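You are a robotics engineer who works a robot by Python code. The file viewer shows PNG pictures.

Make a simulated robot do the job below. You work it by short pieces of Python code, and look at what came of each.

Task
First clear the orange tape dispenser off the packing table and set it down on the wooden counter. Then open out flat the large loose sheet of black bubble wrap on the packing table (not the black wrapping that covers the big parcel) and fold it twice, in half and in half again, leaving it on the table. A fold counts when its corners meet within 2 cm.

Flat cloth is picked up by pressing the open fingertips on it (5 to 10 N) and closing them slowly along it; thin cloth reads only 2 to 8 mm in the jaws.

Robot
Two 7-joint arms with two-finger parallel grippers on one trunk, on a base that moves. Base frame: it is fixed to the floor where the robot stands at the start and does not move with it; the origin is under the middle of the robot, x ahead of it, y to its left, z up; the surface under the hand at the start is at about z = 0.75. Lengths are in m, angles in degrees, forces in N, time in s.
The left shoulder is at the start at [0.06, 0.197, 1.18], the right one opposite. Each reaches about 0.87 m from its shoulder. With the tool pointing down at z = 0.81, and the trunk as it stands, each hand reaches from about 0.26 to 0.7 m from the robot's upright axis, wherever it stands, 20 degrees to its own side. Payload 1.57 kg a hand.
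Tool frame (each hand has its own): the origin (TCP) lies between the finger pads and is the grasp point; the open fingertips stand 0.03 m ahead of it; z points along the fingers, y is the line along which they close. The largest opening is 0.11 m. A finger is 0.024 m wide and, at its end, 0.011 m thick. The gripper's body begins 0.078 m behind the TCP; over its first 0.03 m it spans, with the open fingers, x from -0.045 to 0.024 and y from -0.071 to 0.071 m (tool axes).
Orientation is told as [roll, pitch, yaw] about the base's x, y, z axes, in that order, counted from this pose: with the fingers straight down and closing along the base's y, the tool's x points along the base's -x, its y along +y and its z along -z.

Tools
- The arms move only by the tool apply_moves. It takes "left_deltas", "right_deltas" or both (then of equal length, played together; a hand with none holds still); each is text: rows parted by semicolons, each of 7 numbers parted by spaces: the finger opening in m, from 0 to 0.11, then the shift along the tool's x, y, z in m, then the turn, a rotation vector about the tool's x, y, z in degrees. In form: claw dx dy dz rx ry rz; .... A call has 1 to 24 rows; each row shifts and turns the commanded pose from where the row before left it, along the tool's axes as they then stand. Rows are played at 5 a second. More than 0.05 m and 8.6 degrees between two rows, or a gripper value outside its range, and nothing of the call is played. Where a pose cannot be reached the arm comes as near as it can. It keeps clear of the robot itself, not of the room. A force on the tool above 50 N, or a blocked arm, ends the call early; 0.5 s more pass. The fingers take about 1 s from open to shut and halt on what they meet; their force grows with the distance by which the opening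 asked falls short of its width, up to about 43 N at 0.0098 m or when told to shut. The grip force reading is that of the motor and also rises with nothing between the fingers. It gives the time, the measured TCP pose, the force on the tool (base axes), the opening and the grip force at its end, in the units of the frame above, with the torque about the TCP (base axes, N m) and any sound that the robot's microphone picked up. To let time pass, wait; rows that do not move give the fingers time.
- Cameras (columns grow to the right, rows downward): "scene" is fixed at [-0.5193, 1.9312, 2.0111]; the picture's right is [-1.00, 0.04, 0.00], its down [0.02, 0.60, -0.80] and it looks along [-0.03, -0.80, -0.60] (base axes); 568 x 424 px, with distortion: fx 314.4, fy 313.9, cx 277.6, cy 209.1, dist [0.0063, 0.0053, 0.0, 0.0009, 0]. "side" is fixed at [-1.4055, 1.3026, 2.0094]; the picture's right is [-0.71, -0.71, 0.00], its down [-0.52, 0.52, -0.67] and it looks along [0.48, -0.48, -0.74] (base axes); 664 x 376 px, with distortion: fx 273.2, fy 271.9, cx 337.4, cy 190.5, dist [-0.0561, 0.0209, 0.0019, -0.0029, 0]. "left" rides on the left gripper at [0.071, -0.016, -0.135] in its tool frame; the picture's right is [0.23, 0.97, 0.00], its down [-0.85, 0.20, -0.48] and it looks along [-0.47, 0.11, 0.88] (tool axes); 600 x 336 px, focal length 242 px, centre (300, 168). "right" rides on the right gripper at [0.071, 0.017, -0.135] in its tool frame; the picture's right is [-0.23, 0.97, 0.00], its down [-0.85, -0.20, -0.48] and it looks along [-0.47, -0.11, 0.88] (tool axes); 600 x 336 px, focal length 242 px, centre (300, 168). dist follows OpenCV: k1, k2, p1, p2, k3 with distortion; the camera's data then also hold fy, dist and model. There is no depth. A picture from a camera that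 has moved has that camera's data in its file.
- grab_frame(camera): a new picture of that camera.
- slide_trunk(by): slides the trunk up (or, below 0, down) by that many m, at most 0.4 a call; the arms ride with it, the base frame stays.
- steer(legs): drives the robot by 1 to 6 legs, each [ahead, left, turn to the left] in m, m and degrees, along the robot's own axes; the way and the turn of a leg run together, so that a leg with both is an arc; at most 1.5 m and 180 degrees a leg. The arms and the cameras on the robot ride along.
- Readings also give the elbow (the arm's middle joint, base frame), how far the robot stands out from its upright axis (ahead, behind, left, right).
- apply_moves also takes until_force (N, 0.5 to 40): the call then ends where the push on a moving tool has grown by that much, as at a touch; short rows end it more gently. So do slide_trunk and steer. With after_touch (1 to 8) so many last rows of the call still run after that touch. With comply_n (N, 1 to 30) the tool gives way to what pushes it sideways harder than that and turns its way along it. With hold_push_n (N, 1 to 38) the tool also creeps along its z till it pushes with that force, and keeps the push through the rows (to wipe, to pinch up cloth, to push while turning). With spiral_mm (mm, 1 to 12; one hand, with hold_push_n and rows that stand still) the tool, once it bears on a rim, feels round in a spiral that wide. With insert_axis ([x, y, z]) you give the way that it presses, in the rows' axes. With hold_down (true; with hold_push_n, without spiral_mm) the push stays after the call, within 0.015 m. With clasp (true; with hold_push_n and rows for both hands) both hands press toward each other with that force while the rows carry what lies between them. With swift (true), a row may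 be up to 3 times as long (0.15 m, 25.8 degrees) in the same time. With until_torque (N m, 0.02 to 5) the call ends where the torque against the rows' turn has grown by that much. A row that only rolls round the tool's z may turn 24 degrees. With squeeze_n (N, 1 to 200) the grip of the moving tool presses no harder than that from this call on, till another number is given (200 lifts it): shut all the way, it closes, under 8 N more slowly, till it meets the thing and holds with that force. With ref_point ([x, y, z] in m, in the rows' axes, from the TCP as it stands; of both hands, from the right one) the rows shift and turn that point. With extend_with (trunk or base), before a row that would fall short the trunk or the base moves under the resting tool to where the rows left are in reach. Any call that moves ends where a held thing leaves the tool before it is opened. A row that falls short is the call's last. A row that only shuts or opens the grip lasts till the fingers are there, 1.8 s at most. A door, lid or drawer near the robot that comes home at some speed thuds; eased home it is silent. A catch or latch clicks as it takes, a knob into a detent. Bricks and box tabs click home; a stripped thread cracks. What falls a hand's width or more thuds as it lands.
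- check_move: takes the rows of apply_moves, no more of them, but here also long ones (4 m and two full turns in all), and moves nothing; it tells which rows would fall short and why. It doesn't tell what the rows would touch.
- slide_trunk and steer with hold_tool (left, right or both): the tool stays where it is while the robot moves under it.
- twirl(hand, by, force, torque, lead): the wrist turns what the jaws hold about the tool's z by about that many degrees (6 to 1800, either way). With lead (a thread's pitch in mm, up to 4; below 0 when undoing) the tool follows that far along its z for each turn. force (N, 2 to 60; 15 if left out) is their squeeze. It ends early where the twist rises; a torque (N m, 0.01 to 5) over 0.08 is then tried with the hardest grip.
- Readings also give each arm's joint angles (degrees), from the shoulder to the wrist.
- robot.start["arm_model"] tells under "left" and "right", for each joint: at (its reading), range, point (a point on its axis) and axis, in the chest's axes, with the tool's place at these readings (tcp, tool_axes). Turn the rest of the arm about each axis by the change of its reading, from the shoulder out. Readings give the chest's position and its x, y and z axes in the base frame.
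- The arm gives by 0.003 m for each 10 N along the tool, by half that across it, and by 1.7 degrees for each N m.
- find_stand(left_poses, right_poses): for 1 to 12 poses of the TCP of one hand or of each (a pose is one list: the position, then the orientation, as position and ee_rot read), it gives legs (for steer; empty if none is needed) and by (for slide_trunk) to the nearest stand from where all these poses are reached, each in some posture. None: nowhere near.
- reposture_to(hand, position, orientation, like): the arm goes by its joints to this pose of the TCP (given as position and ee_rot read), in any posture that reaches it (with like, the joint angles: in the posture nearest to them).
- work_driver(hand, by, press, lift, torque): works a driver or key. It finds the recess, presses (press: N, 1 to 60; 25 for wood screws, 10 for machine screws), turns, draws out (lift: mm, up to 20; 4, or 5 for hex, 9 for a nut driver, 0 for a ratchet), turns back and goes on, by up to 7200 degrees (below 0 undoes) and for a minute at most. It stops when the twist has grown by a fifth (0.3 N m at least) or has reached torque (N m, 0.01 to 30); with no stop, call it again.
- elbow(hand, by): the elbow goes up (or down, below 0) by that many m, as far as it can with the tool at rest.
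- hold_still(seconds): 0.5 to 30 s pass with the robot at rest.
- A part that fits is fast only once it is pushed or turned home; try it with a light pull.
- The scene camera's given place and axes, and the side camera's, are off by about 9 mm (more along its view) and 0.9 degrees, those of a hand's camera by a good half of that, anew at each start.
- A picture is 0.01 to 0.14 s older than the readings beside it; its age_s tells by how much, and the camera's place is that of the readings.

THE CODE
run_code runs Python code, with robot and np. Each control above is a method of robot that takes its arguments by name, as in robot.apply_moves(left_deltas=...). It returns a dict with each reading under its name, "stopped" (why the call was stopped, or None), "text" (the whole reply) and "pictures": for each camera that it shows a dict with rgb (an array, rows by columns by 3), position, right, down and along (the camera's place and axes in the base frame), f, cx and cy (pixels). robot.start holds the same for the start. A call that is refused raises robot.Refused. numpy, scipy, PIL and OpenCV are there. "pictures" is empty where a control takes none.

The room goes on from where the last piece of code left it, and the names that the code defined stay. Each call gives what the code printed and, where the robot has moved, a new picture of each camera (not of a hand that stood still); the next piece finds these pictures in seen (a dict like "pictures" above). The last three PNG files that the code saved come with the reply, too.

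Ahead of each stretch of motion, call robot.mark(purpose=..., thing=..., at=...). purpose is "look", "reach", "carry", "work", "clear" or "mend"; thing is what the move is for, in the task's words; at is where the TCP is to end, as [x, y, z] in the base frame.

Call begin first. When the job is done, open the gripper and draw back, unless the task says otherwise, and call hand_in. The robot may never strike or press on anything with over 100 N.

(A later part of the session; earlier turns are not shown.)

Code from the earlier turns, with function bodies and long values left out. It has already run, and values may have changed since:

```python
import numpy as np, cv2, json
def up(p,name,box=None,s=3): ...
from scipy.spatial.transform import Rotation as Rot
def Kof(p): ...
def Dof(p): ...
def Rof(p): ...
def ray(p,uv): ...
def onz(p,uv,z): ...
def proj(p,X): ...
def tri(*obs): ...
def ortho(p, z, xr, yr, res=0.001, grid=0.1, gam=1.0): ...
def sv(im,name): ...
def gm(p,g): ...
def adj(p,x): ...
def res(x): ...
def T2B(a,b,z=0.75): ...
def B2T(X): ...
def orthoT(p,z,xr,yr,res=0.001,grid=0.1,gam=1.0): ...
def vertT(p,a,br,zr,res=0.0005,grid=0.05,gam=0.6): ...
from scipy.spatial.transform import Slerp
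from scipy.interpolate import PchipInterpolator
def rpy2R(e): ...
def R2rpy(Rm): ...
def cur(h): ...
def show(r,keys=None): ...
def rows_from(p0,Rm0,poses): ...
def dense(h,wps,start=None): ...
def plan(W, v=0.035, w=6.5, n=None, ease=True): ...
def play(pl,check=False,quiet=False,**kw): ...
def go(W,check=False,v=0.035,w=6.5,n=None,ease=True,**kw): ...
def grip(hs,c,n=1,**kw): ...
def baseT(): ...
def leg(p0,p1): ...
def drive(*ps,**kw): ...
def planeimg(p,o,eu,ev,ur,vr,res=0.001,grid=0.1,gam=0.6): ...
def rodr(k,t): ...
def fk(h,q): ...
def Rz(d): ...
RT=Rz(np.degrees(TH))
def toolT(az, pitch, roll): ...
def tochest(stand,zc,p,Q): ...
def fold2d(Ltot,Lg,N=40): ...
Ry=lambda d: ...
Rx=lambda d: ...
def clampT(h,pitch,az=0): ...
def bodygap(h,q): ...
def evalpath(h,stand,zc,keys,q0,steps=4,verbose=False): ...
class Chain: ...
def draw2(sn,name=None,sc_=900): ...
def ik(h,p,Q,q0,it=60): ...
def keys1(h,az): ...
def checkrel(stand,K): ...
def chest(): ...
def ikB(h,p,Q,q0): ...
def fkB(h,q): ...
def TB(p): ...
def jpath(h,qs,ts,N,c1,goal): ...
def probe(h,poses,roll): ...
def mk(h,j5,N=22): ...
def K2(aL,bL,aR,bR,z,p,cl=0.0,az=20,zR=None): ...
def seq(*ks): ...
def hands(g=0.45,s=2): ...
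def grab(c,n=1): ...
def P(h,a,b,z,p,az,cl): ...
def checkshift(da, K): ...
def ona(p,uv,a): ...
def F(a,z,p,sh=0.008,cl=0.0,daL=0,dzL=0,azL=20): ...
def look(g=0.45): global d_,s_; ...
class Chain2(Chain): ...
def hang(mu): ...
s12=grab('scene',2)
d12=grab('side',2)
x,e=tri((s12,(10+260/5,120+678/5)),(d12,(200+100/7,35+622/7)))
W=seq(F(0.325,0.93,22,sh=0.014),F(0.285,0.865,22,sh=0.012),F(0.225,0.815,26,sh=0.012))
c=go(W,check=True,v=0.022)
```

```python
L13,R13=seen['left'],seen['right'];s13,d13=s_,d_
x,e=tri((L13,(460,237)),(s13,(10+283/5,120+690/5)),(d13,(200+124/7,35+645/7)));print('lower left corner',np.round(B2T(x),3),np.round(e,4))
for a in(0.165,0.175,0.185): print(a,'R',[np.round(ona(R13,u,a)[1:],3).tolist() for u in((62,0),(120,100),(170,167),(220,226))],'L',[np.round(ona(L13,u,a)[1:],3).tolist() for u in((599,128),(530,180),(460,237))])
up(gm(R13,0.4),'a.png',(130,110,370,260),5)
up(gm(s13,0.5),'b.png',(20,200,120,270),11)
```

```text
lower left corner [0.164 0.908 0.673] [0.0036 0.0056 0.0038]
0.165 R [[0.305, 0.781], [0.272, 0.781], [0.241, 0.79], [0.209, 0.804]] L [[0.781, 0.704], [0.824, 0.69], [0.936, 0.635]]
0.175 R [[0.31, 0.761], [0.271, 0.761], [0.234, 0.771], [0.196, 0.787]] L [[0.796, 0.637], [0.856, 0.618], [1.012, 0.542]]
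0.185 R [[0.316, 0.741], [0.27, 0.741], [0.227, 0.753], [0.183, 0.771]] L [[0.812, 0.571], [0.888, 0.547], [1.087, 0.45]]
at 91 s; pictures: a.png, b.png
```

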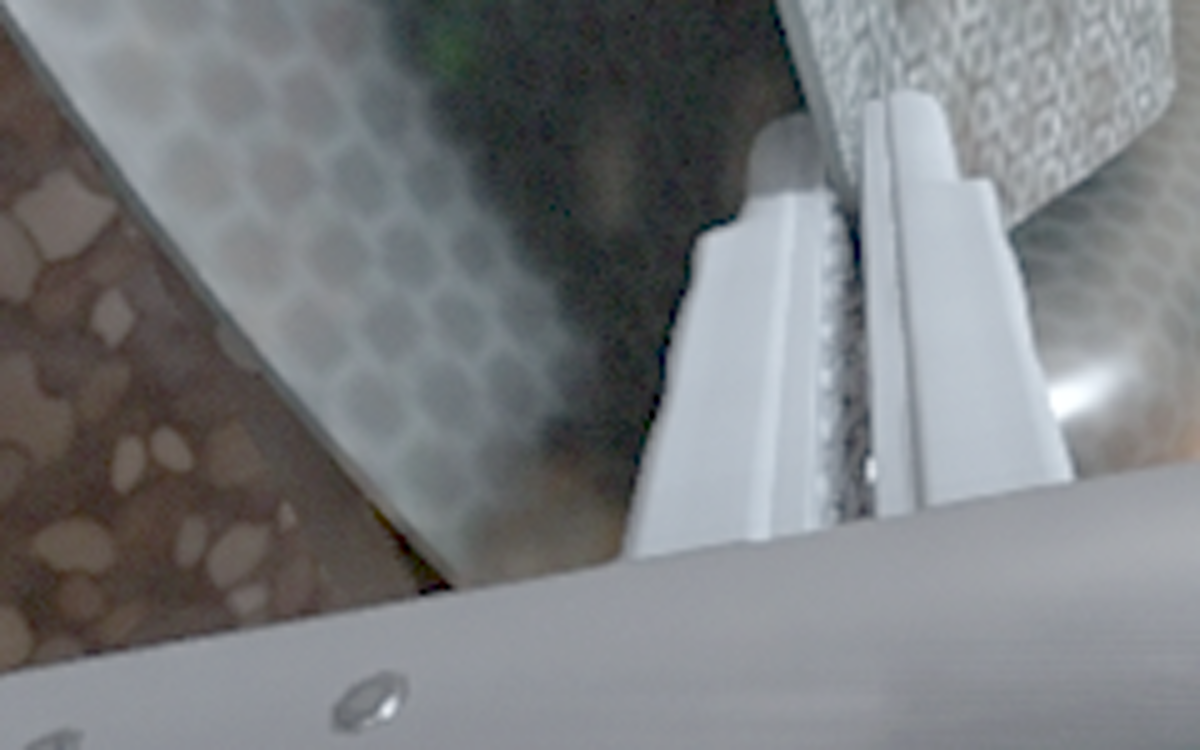

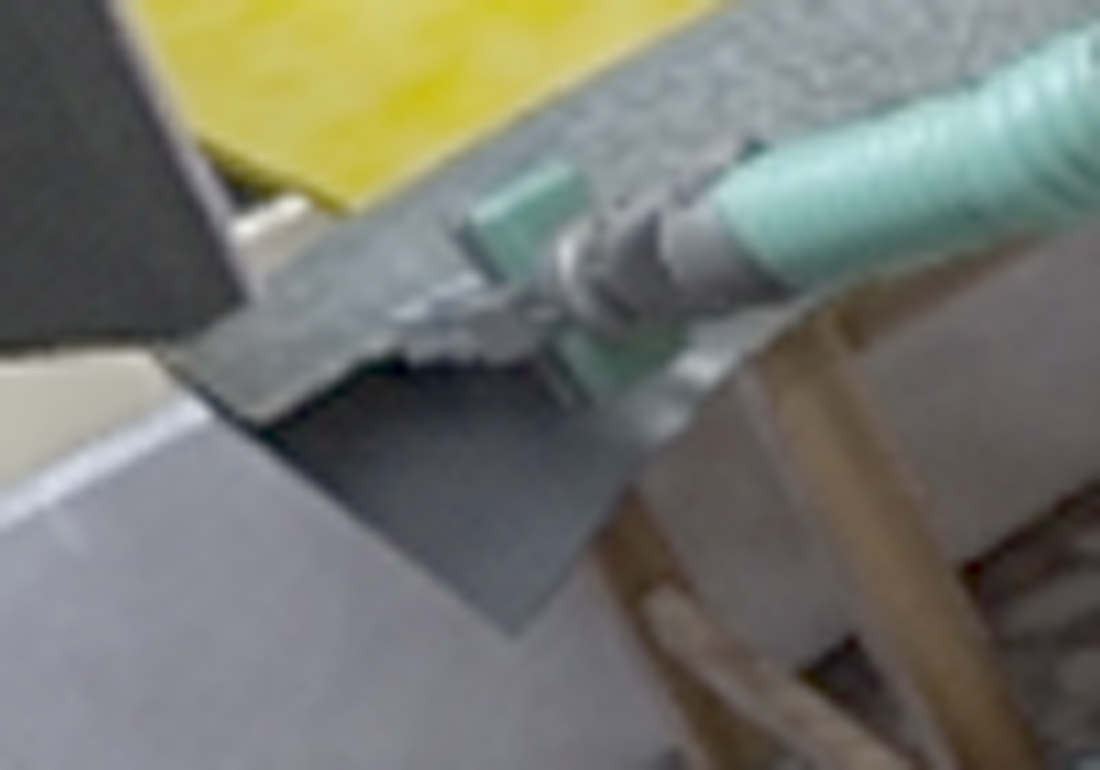

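```python
QRr=RT@Rx(-12)@clampT('right',56,0)
W={'left':[P('left',0.185,0.849,0.785,18,20,0),P('left',0.160,0.847,0.762,12,20,0)],
   'right':[(T2B(0.205,0.204,0.812),RT@Rx(-6)@clampT('right',42,0),0),(T2B(0.190,0.200,0.810),QRr,0)]}
c=go(W,check=True,v=0.015,w=5)
if 'every' in c['text']: r=go(W,v=0.015,w=5)
```

```text
9 every row is in reach
t 93.8 stopped: None base [-0.1825, 0.3164, -30.7] chest z 1.1785
  left T [0.1623 0.8473 0.7615] rpy [-79.0, -4.1, 73.4] F [-0.3, -1.7, 0.8] open 0.0035 gf 23.2 q [84.4, 137.4, 101.7, 47.1, -9.9, 21.4, -43.5]
  right T [0.1893 0.2006 0.8085] rpy [34.0, -11.4, -126.6] F [0.3, 1.0, 0.9] open 0.0037 gf 26.1 q [12.0, 92.6, 62.8, 101.5, 48.8, -82.0, 14.5]
   left joints allow a turn about the tool's z of: [0.0, -250.0] | right joints allow a turn about the tool's z of: [100.0, -210.0]
at 94 s; pictures: scene, right, left, side
```

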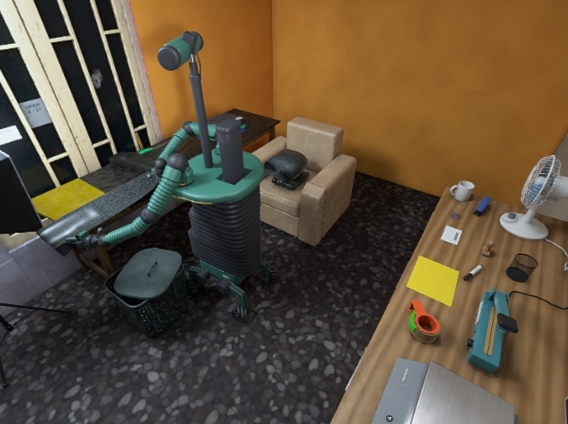

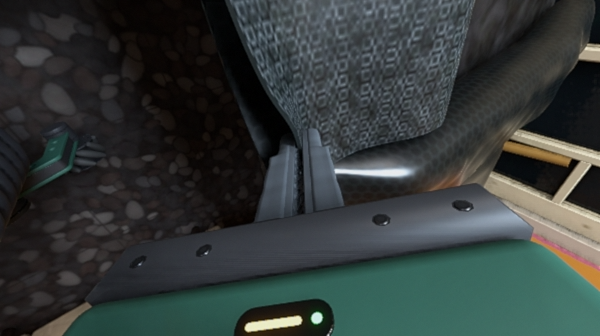

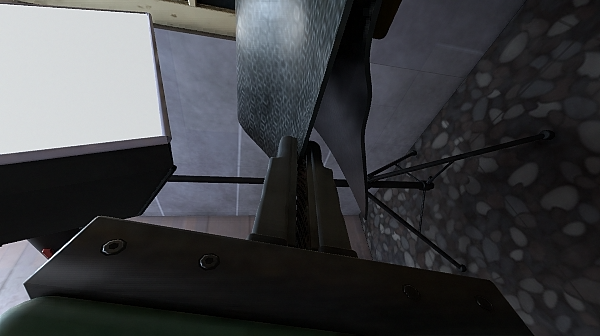

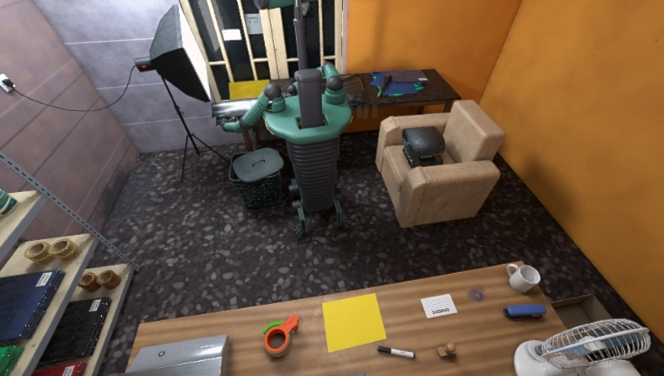

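```python
look(0.5);hands(0.42,2)
L14,R14=seen['left'],seen['right']
```

```text
at 94 s; pictures: a.png, b.png
```

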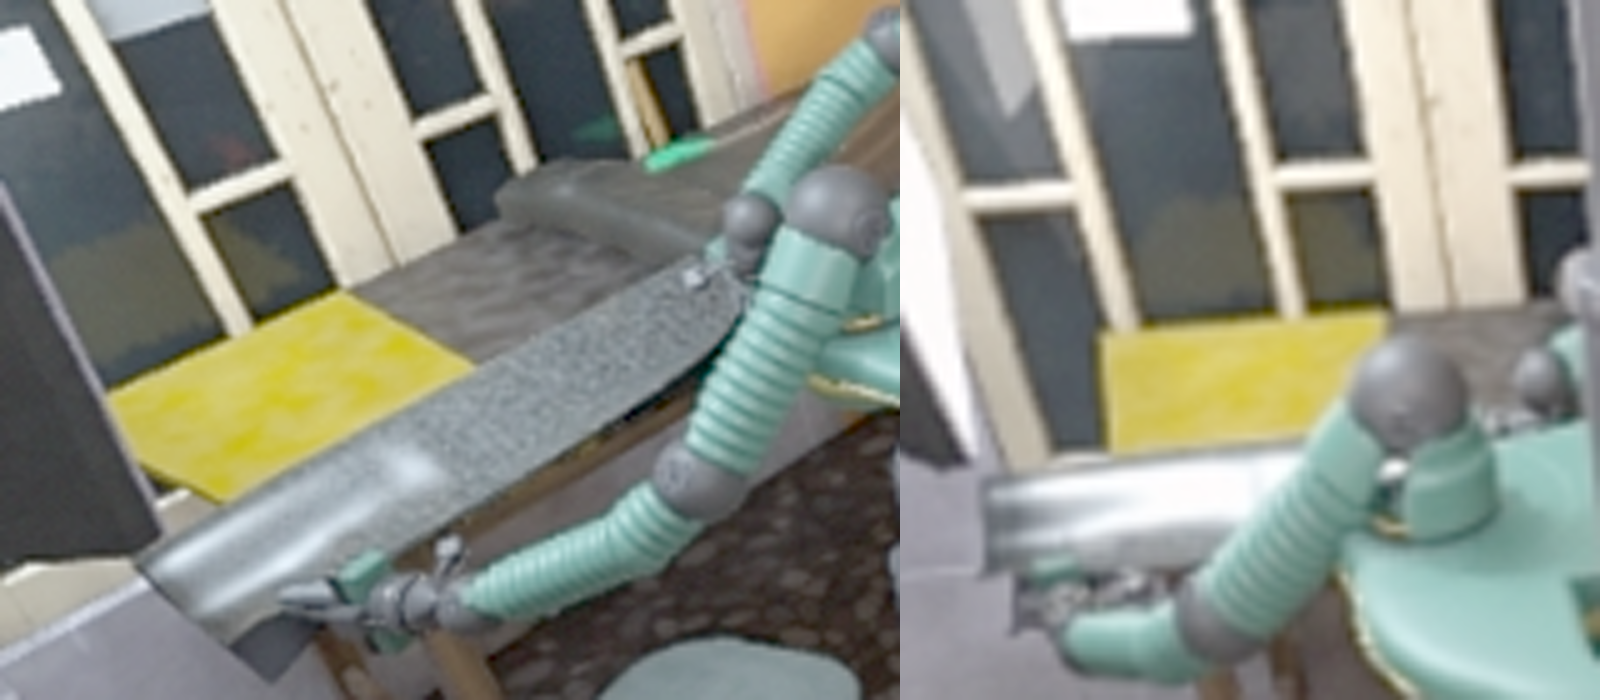

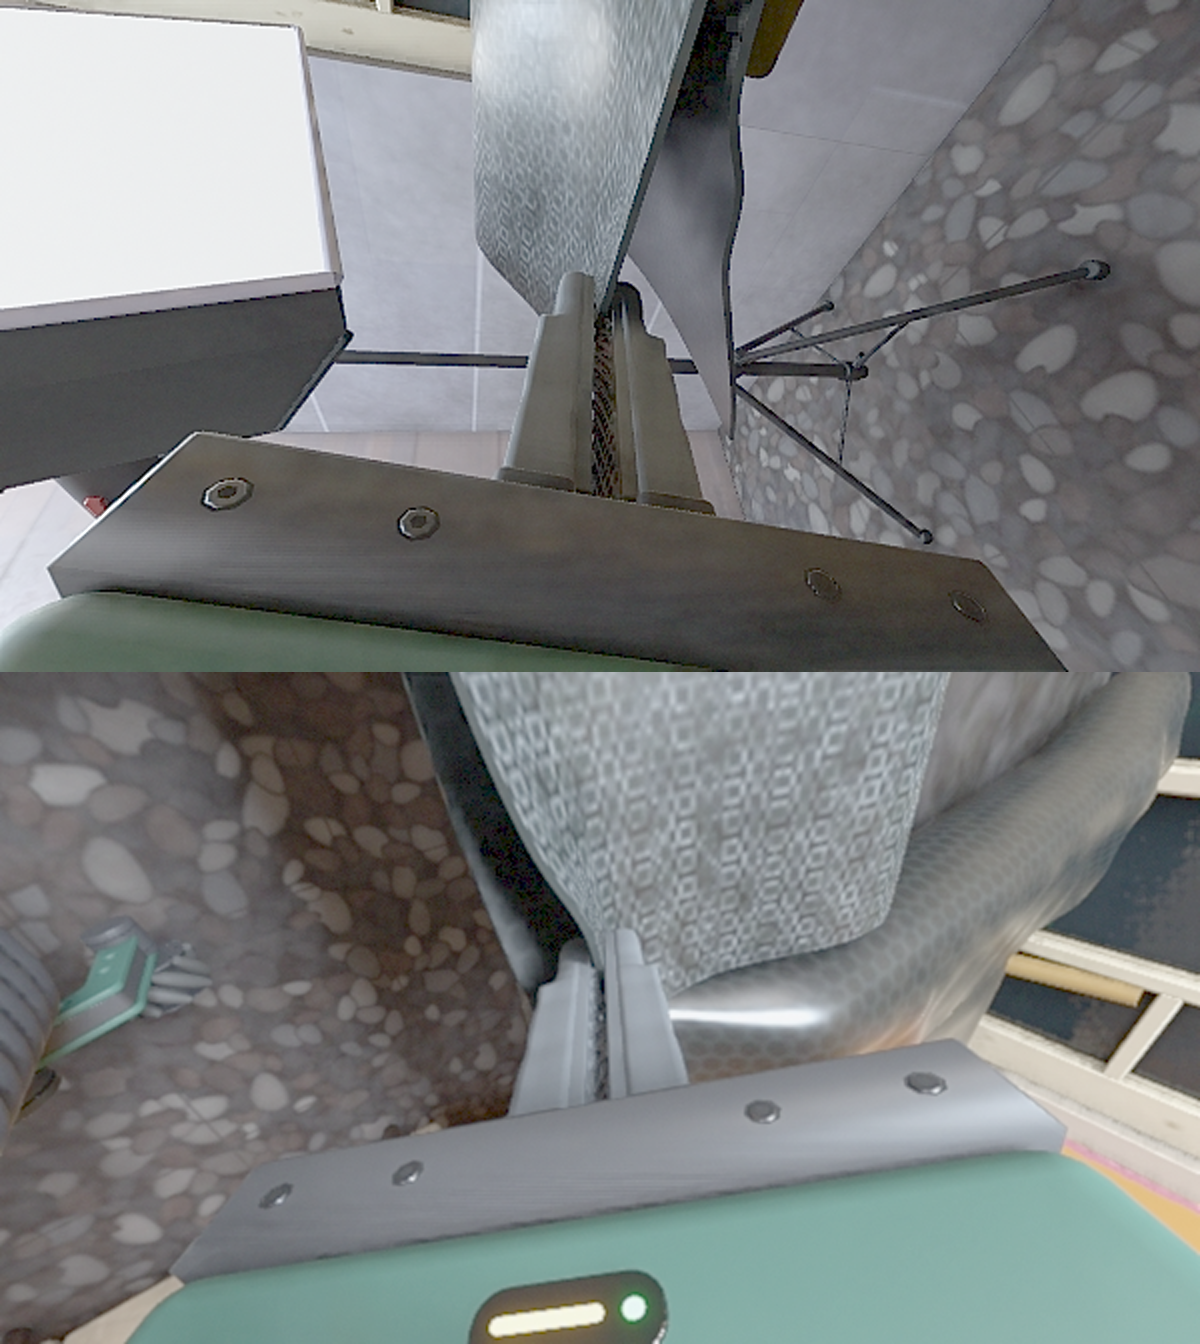

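```python
x,e=tri((L14,(366,218)),(s_,(10+273/5,120+683/5)),(d_,(200+113/7,35+633/7)));print('lower left',np.round(B2T(x),3),np.round(e,4))
x,e=tri((s_,(10+225/5,120+648/5)),(d_,(200+82/7,35+578/7)));print('top left',np.round(B2T(x),3),np.round(e,4))
for a in(0.170,0.175,0.18,0.185):
    print(a,'R13 low',[np.round(ona(R13,u,a)[1:],3).tolist() for u in((62,0),(120,100),(170,167),(220,226))],'\n   R14 low',[np.round(ona(R14,u,a)[1:],3).tolist() for u in((203,0),(222,60),(245,117),(262,160))],'\n   R14 top',[np.round(ona(R14,u,a)[1:],3).tolist() for u in((226,0),(250,58),(275,100),(295,130))])
for a in(0.155,0.165): print(a,'L low',[np.round(ona(L14,u,a)[1:],3).tolist() for u in((376,0),(368,60),(371,100),(364,140),(366,218))],'top',[np.round(ona(L14,u,a)[1:],3).tolist() for u in((353,0),(327,80),(305,148))])
up(gm(R14,0.35),'a.png',(190,0,370,220),5)
sv(orthoT(grab('scene',2),0.757,(0.05,0.5),(0.1,1.0),0.0008,0.05,0.5),'b.png')
```

```text
lower left [0.165 0.915 0.688] [0.0058 0.0042 0.0035]
top left [0.194 0.933 0.748] [0.0029 0.0029]
0.17 R13 low [[0.308, 0.771], [0.271, 0.771], [0.237, 0.781], [0.202, 0.796]] 
   R14 low [[0.291, 0.784], [0.266, 0.786], [0.238, 0.796], [0.213, 0.804]] 
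   R14 top [[0.291, 0.811], [0.272, 0.821], [0.259, 0.835], [0.25, 0.847]]
0.175 R13 low [[0.31, 0.761], [0.271, 0.761], [0.234, 0.771], [0.196, 0.787]] 
   R14 low [[0.291, 0.768], [0.263, 0.769], [0.231, 0.781], [0.203, 0.791]] 
   R14 top [[0.29, 0.798], [0.269, 0.809], [0.254, 0.825], [0.245, 0.838]]
0.18 R13 low [[0.313, 0.751], [0.27, 0.751], [0.231, 0.762], [0.19, 0.779]] 
   R14 low [[0.291, 0.752], [0.259, 0.753], [0.224, 0.766], [0.193, 0.777]] 
   R14 top [[0.29, 0.785], [0.266, 0.797], [0.25, 0.815], [0.239, 0.83]]
0.185 R13 low [[0.316, 0.741], [0.27, 0.741], [0.227, 0.753], [0.183, 0.771]] 
   R14 low [[0.29, 0.735], [0.256, 0.737], [0.217, 0.752], [0.183, 0.763]] 
   R14 top [[0.29, 0.773], [0.264, 0.786], [0.246, 0.806], [0.234, 0.821]]
0.155 L low [[0.752, 0.756], [0.772, 0.75], [0.789, 0.74], [0.814, 0.732], [0.904, 0.69]] top [[0.754, 0.764], [0.783, 0.764], [0.824, 0.764]]
0.165 L low [[0.754, 0.752], [0.776, 0.745], [0.796, 0.734], [0.823, 0.725], [0.922, 0.678]] top [[0.756, 0.76], [0.788, 0.76], [0.833, 0.76]]
at 94 s; pictures: a.png, b.png
```

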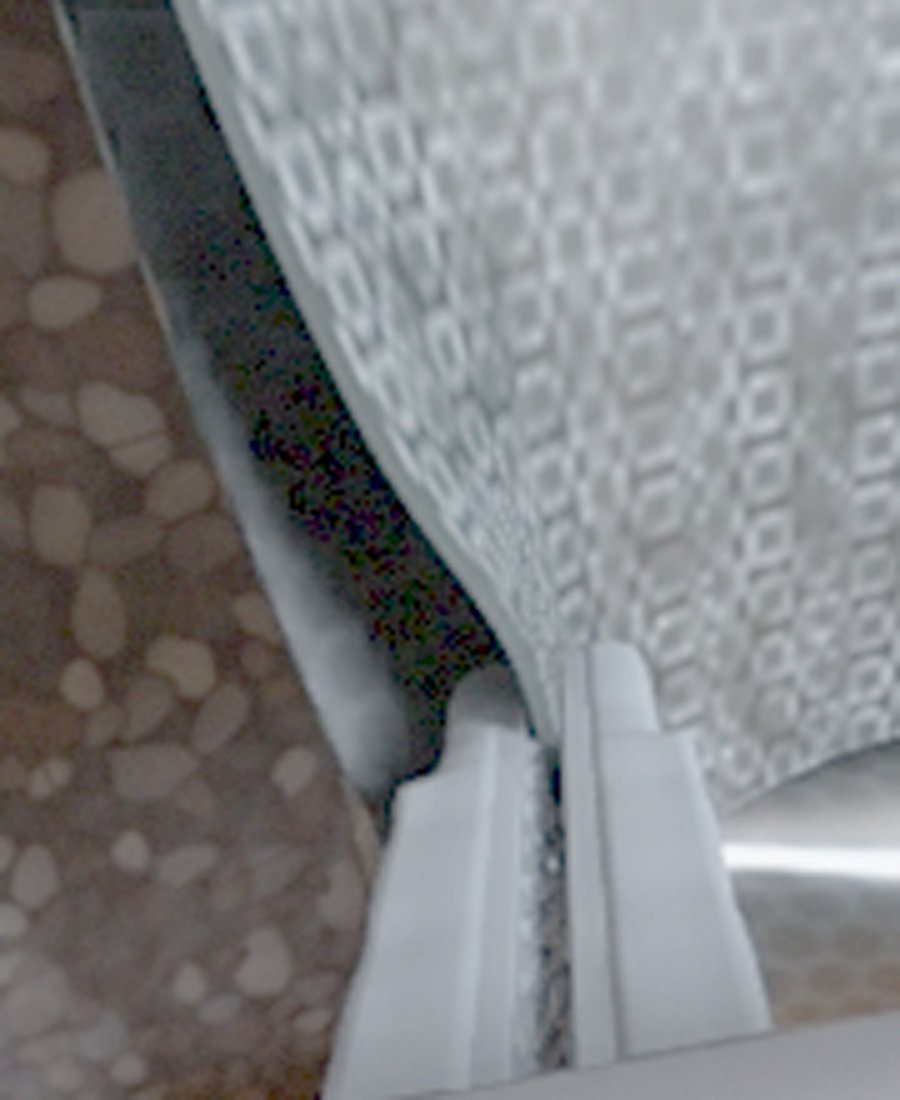

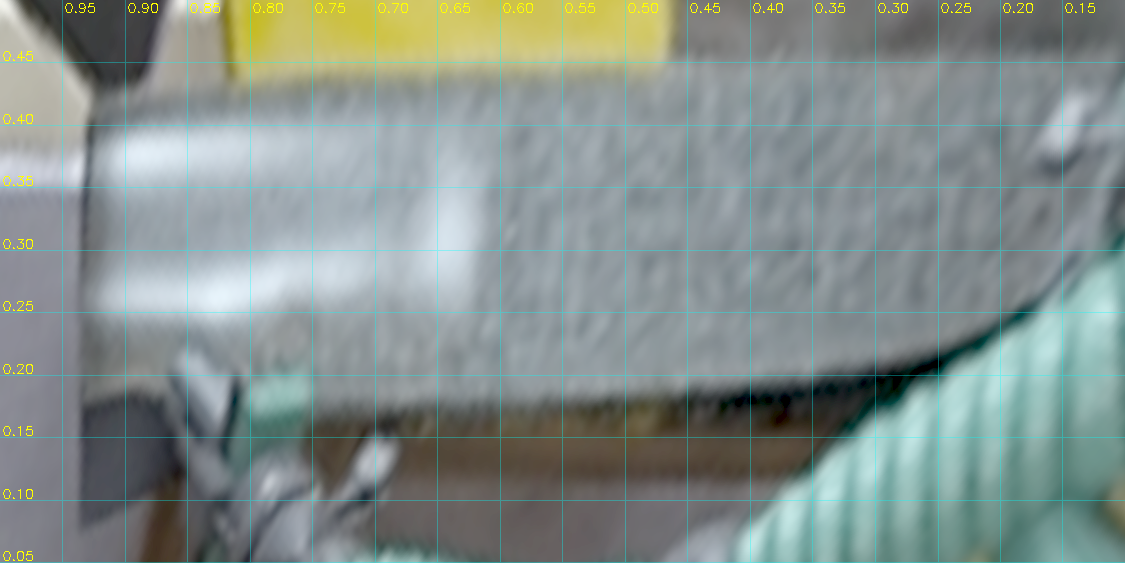

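```python
robot.mark(purpose='clear',thing='large loose sheet of black bubble wrap',at=T2B(0.145,0.19,0.84).tolist())
p=B2T(cur('right')[0])
pl={'right':[(T2B(p[0]-0.001,p[1],p[2]+0.004),QRr,0.02),(T2B(p[0]-0.002,p[1],p[2]+0.010),QRr,0.04),(T2B(p[0]-0.004,p[1],p[2]+0.014),QRr,0.055),(T2B(p[0]-0.012,p[1],p[2]+0.018),QRr,0.06),(T2B(p[0]-0.026,p[1]-0.004,p[2]+0.024),QRr,0.06),(T2B(p[0]-0.038,p[1]-0.01,p[2]+0.03),QRr,0.06),(T2B(p[0]-0.042,p[1]-0.012,p[2]+0.032),QRr,0.06)]}
r=play(pl)
```

```text
t 95.6 stopped: None base [-0.1825, 0.3164, -30.7] chest z 1.1824
  left T [0.1608 0.8464 0.7608] rpy [-79.0, -4.1, 73.5] F [0.7, -0.5, -0.2] open 0.0035 gf 23.5 q [83.5, 137.5, 102.4, 45.8, -9.7, 22.1, -43.9]
  right T [0.149  0.1877 0.8414] rpy [33.9, -12.4, -126.1] F [0.2, 1.0, 0.7] open 0.0599 gf 0.0 q [14.4, 90.2, 64.7, 112.8, 50.3, -88.9, 18.8]
   right joints allow a turn about the tool's z of: [100.0, -210.0]
at 96 s; pictures: scene, right, side
```

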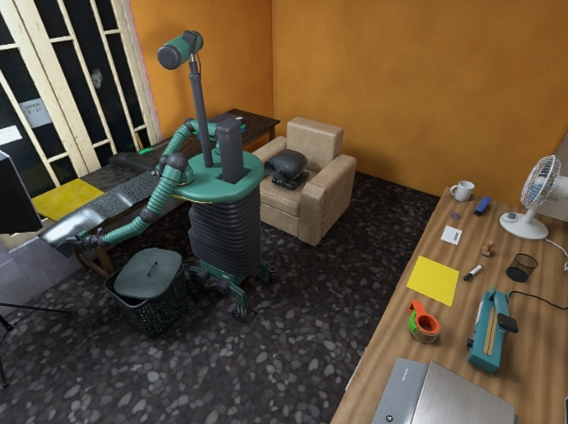

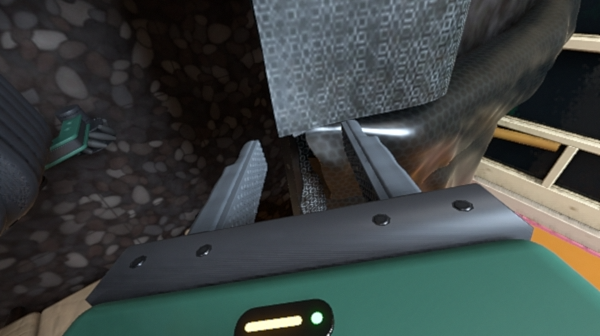

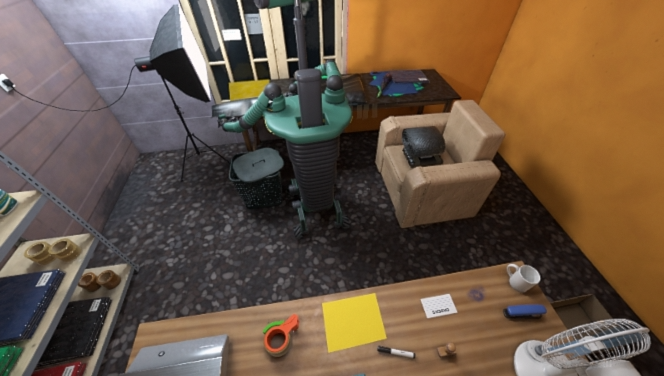

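```python
R15=grab('right',3)
up(gm(R15,0.4),'a.png',(200,0,440,220),5)
sv(np.hstack([orthoT(R15,z,(0.14,0.28),(0.12,0.30),0.0003,0.01,0.4) for z in(0.775,0.795)]),'b.png')
```

```text
at 96 s; pictures: a.png, b.png
```

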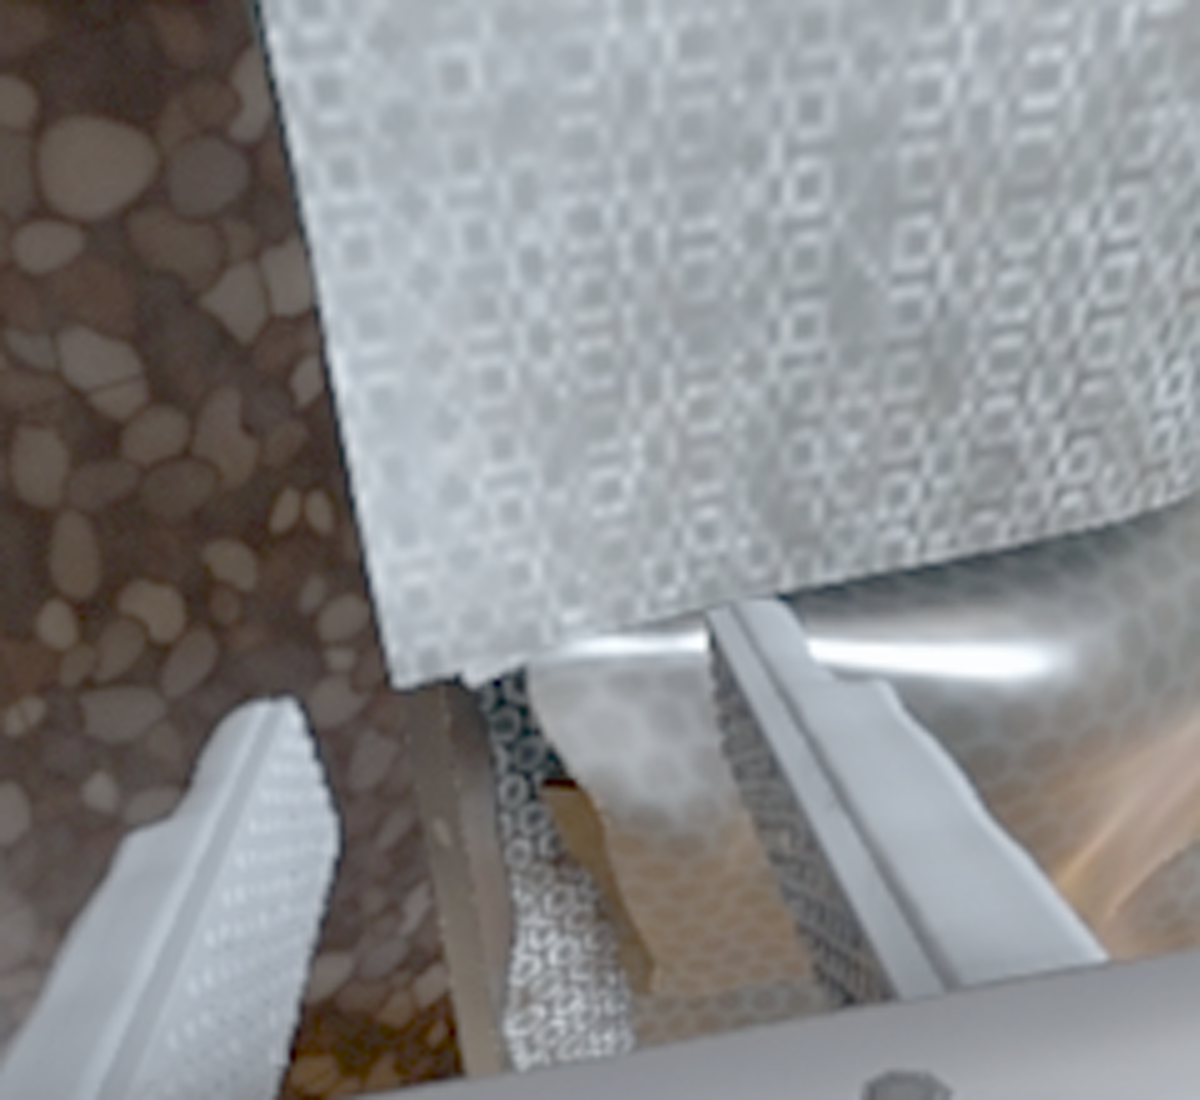

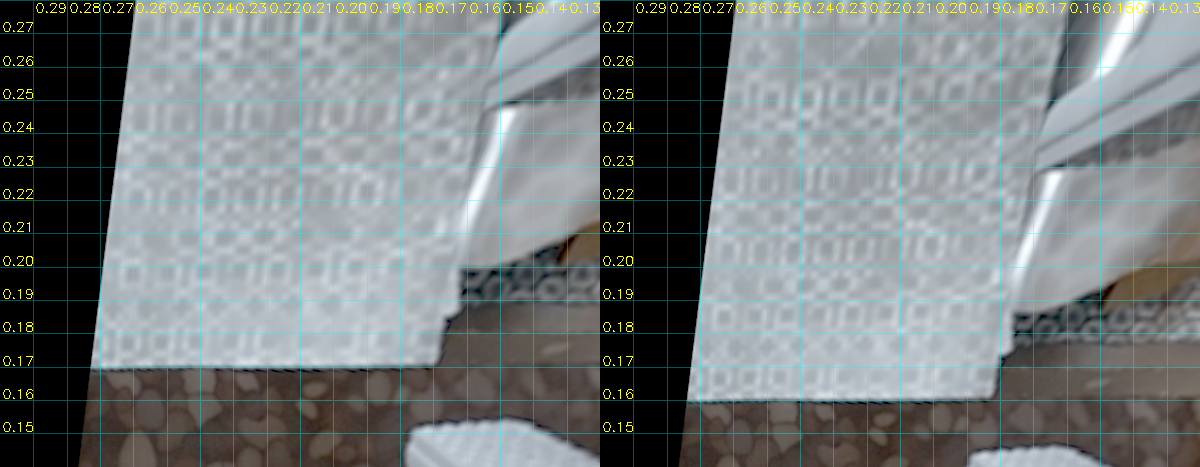

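```python
def frameZ(d,ycl):
    z=np.array(d,float);z/=np.linalg.norm(z);y=np.array(ycl,float);y-=z*(y@z);y/=np.linalg.norm(y);return np.stack([np.cross(y,z),y,z],1)
def fold2(az=18,d=0.06):
    out=[]
    for th,rad,pit in((0,0.325,0),(30,0.315,0),(60,0.30,0),(90,0.29,0),(120,0.29,0),(145,0.30,10),(165,0.315,30),(174,0.322,45)):
        t=np.radians(th); out.append((T2B(0.168,0.55+rad*np.cos(t),0.76+rad*np.sin(t)),RT@Ry(pit)@Rx(min(180,th*1.1))@clampT('left',5,az),0.0))
    return out
for da in(0,0.05,0.09):
    print('base',da);checkshift(da,{'left':fold2()})
    for dvec in((0.62,0.55,-0.55),(0.55,0.45,-0.7),(0.7,0.55,-0.45)):
        Qp=RT@frameZ(dvec,(1,0,0.8)); 
        k=[(T2B(0.2,0.35,0.9),Slerp([0,1],Rot.from_matrix([QRr,Qp]))(0.6).as_matrix(),0),(T2B(0.33,0.53,0.757)-0.03*Qp[:,2],Qp,0)]
        print(dvec,end=' ');checkshift(da,{'right':k})
```

```text
base 0
left hand would fall short: row 1, 4, 5, 6, 7, 8 (row 1: the arm is stretched; short by 0.011 m and 2.0 degrees; another posture of the arm reaches the last pose; with extend_with the robot looks for a place from which the rows are in reach)
(0.62, 0.55, -0.55) right hand would fall short: row 2 (row 2: the arm would meet the robot's body; short by 0.028 m and 2.0 degrees; the last pose is in reach with the trunk moved by -0.1 m; with extend_with the robot looks for a place from which the rows are in reach)
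(0.55, 0.45, -0.7) right hand would fall short: row 2 (row 2: the arm is stretched; short by 0.047 m and 3.0 degrees; no clear posture reaches the last pose from here; it does with the base 0.071 m ahead and 0.071 to the left; with extend_with the robot looks for a place from which the rows are in reach)
(0.7, 0.55, -0.45) right hand would fall short: row 2 (row 2: the arm would meet the robot's body; short by 0.029 m and 2.0 degrees; the last pose is in reach with the trunk moved by -0.1 m; with extend_with the robot looks for a place from which the rows are in reach)
base 0.05
left hand would fall short: row 4, 5, 6, 7, 8 (row 4: joint 6, 7 at its end (1 is at the shoulder); short by 0.073 m and 16.0 degrees; another posture of the arm reaches the last pose; with extend_with the robot looks for a place from which the rows are in reach)
(0.62, 0.55, -0.55) every row is in reach
(0.55, 0.45, -0.7) right hand would fall short: row 2 (row 2: the arm would meet the robot's body; short by 0.016 m and 1.0 degrees; the last pose is in reach with the trunk moved by -0.05 m; with extend_with the robot looks for a place from which the rows are in reach)
(0.7, 0.55, -0.45) right hand would fall short: row 2 (row 2: the arm would meet the robot's body; short by 0.012 m and 1.0 degrees; the last pose is in reach with the trunk moved by -0.1 m; with extend_with the robot looks for a place from which the rows are in reach)
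base 0.09
left hand would fall short: row 4, 5, 6, 7, 8 (row 4: joint 6, 7 at its end (1 is at the shoulder); short by 0.091 m and 20.0 degrees; another posture of the arm reaches the last pose; with extend_with the robot looks for a place from which the rows are in reach)
(0.62, 0.55, -0.55) every row is in reach
(0.55, 0.45, -0.7) every row is in reach
(0.7, 0.55, -0.45) every row is in reach
at 96 s; pictures: scene, side
```

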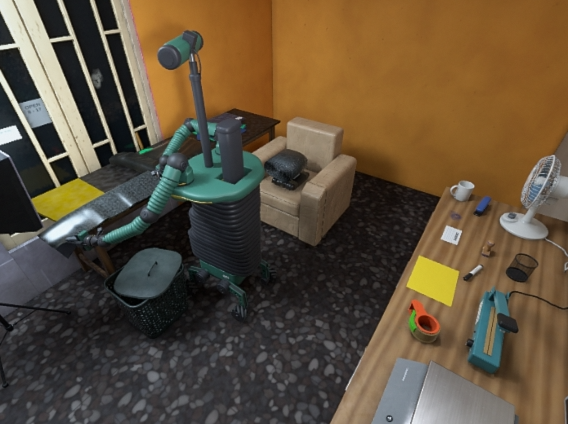

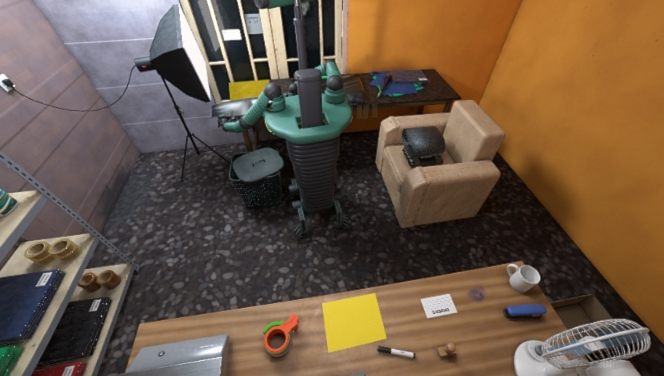

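```python
def lowpad(h,Q,o,pt,back=0.012):
    # TCP so that the lower finger's pad, 'back' from its tip, is at pt
    sgn=-np.sign(Q[2,1]); return pt-Q@np.array([0,sgn*o/2,0.03-back])
p1=lowpad('right',QRr,0.07,T2B(0.158,0.208,0.776)); p2=lowpad('right',QRr,0.07,T2B(0.1825,0.208,0.776)); print(B2T(p1),B2T(p2))
robot.mark(purpose='work',thing='large loose sheet of black bubble wrap',at=p2.tolist())
r=go({'right':[(p1,QRr,0.07),(p2,QRr,0.07)]},v=0.009)
```

```text
[0.17695084 0.21517179 0.80974064] [0.20145084 0.21517179 0.80974064]
t 98.1 stopped: None base [-0.1825, 0.3164, -30.7] chest z 1.1791
  left T [0.1603 0.8462 0.7611] rpy [-78.8, -4.1, 73.5] F [-0.5, 0.5, 0.0] open 0.0035 gf 22.8 q [84.8, 137.3, 101.2, 47.7, -10.0, 21.0, -43.0]
  right T [0.2013 0.2149 0.8094] rpy [34.1, -11.8, -126.2] F [0.5, 0.2, -0.5] open 0.0699 gf 0.0 q [9.5, 93.6, 63.9, 97.0, 49.4, -81.7, 12.1]
   right joints allow a turn about the tool's z of: [100.0, -200.0]
at 99 s; pictures: scene, right, side
```

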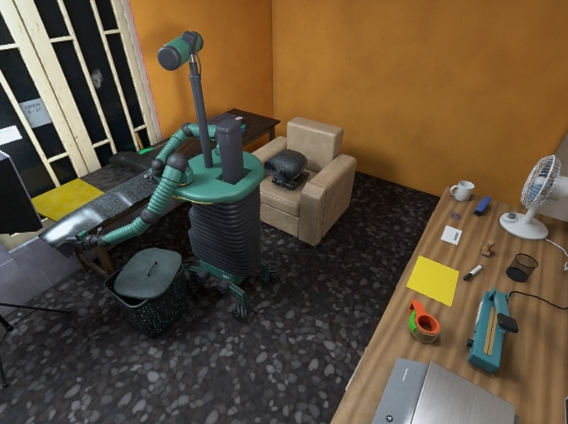

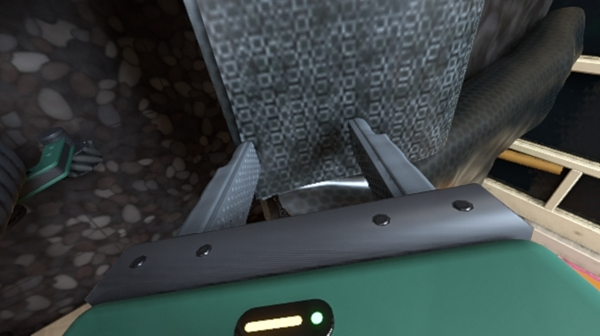

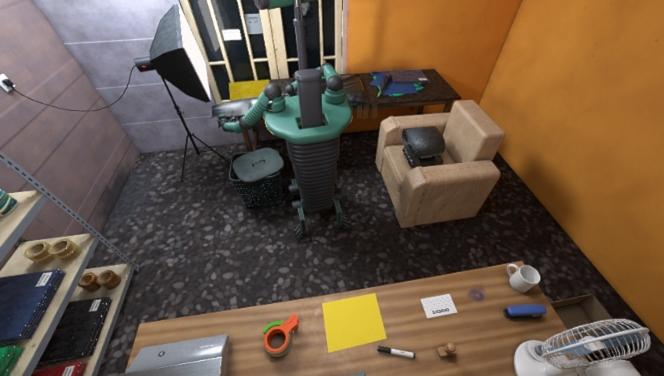

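```python
R16=grab('right',2)
up(gm(R16,0.4),'a.png',(170,0,410,240),5)
```

```text
at 99 s; pictures: a.png
```

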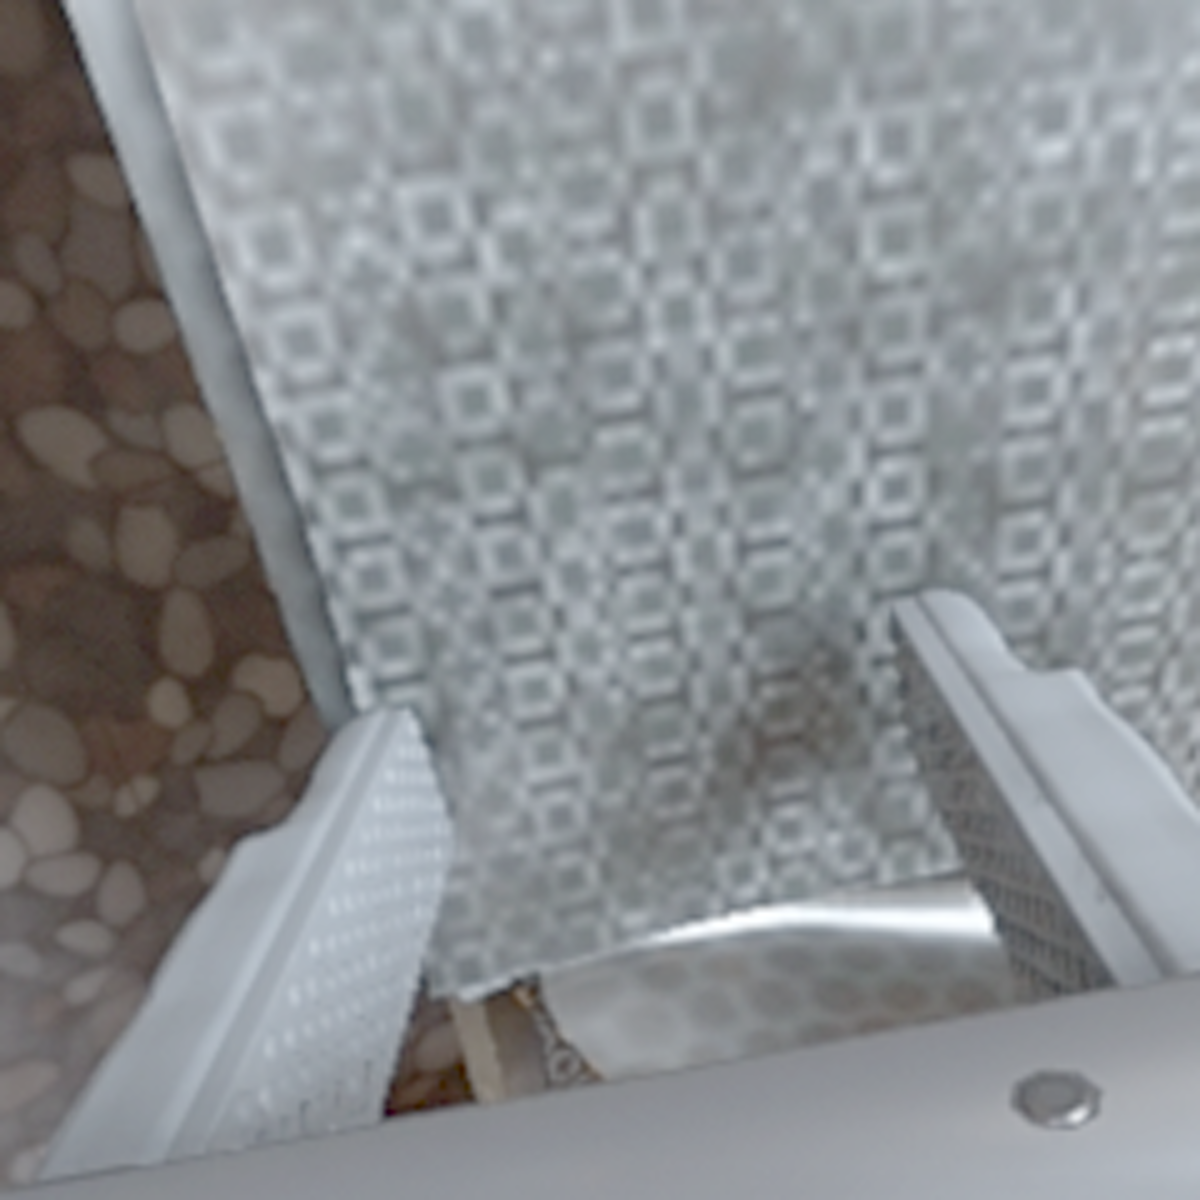

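```python
for z in(0.755,0.765,0.775,0.785):
    print(z,'now top',[np.round(B2T(onz(R16,(170+u/5,v/5),z))[:2],3).tolist() for u,v in((135,0),(240,340),(355,710))],'low',[np.round(B2T(onz(R16,(170+u/5,v/5),z))[:2],3).tolist() for u,v in((62,0),(185,340),(320,715),(465,1005))])
    print('     before top',[np.round(B2T(onz(R15,(200+u/5,v/5),z))[:2],3).tolist() for u,v in((258,0),(320,340),(392,690))],'low corner',np.round(B2T(onz(R15,(200+467/5,686/5),z))[:2],3))
x,e=tri((R16,(170+465/5,1005/5)),(R15,(200+467/5,686/5)));print('lower corner',np.round(B2T(x),4),e)
Q=cur('right')[1];p=cur('right')[0];sg=-np.sign(Q[2,1])
print('lower finger tip',[np.round(B2T(p+Q@[x,sg*0.035,0.03]),3) for x in(-0.012,0.012)],proj(R16,[p+Q@[x,sg*0.035,0.03] for x in(-0.012,0.012)]))
```

```text
0.755 now top [[0.186, 0.305], [0.186, 0.27], [0.186, 0.215]] low [[0.178, 0.306], [0.179, 0.272], [0.181, 0.217], [0.19, 0.148]]
     before top [[0.179, 0.272], [0.179, 0.225], [0.18, 0.156]] low corner [0.198 0.149]
0.765 now top [[0.183, 0.306], [0.183, 0.273], [0.183, 0.221]] low [[0.176, 0.306], [0.177, 0.274], [0.178, 0.223], [0.186, 0.158]]
     before top [[0.174, 0.272], [0.174, 0.228], [0.175, 0.163]] low corner [0.192 0.156]
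0.775 now top [[0.18, 0.306], [0.18, 0.275], [0.18, 0.227]] low [[0.173, 0.307], [0.174, 0.276], [0.175, 0.229], [0.183, 0.168]]
     before top [[0.169, 0.273], [0.169, 0.231], [0.17, 0.169]] low corner [0.186 0.163]
0.785 now top [[0.177, 0.306], [0.177, 0.277], [0.177, 0.233]] low [[0.171, 0.307], [0.172, 0.279], [0.173, 0.234], [0.18, 0.178]]
     before top [[0.164, 0.274], [0.164, 0.234], [0.165, 0.176]] low corner [0.18 0.17]
lower corner [0.1856 0.1634 0.7724] [0.001941009246616548, 0.0019410092466166126]
lower finger tip [array([0.189, 0.194, 0.768]), array([0.189, 0.217, 0.763])] [[258.81467956 169.95445682]
 [248.82881005 142.40057233]]
at 99 s; pictures: none, as the robot has not moved
```

```python
robot.mark(purpose='clear',thing='large loose sheet of black bubble wrap',at=T2B(0.10,0.84,0.75).tolist())
p=B2T(cur('right')[0]);QLc=RT@Rx(-12)@clampT('left',12,20)
W={'right':[(T2B(p[0],p[1],p[2]+0.012),QRr,0.07),(T2B(p[0]-0.002,p[1],p[2]+0.03),QRr,0.07),(T2B(0.165,0.2,0.86),QRr,0.07)],
   'left':[(T2B(0.161,0.846,0.756),RT@Rx(-5)@clampT('left',12,20),0.045),(T2B(0.161,0.846,0.750),QLc,0.095),(T2B(0.10,0.835,0.752),QLc,0.095)]}
pl={}
for h in W:
    P_,Rs,C=dense(h,W[h]);s=[0,3,6,11];t=np.array([1,2,3,4,5,6,6.6,7.8,9.2,10.4,11])
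    pl[h]=list(zip(PchipInterpolator(s,P_)(t),Slerp(s,Rot.from_matrix(np.array(Rs)))(t).as_matrix(),np.interp(t,s,C)))
c=play(pl,check=True)
if 'every' in c['text']: r=play(pl)
```

```text
11 every row is in reach
t 101.2 stopped: None base [-0.1824, 0.3164, -30.7] chest z 1.1779
  left T [0.1025 0.836  0.7532] rpy [-74.8, 7.2, 73.3] F [0.1, -0.2, 0.7] open 0.0949 gf 0.1 q [101.5, 132.1, 82.1, 61.1, -9.0, 18.9, -25.7]
  right T [0.1659 0.2008 0.8608] rpy [34.2, -11.8, -126.8] F [0.1, 0.1, -0.6] open 0.0699 gf 0.0 q [13.6, 87.9, 68.0, 110.1, 53.6, -88.8, 16.1]
   left joints allow a turn about the tool's z of: [50.0, -240.0] | right joints allow a turn about the tool's z of: [120.0, -200.0]
at 101 s; pictures: scene, right, left, side
```

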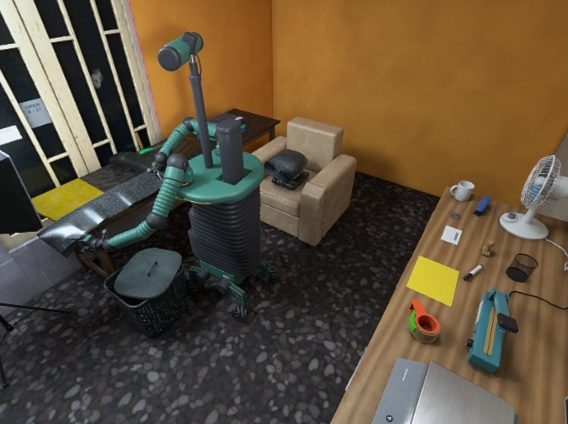

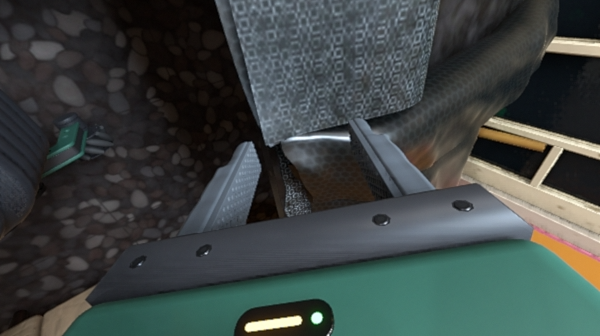

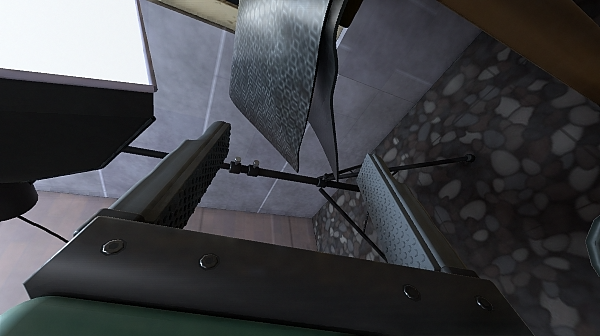

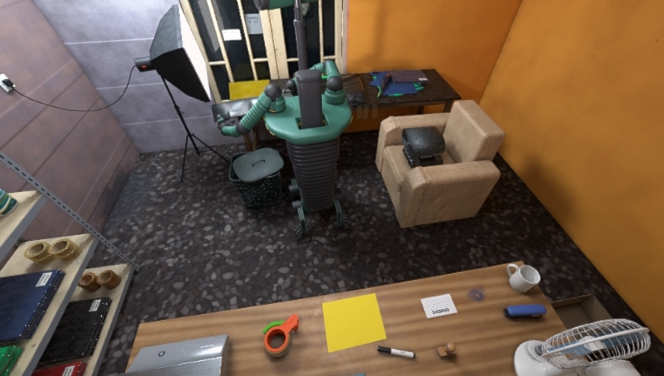

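```python
look(0.5);hands(0.42,2)
L17,R17=seen['left'],seen['right'];s17,d17=s_,d_
```

```text
at 101 s; pictures: a.png, b.png
```

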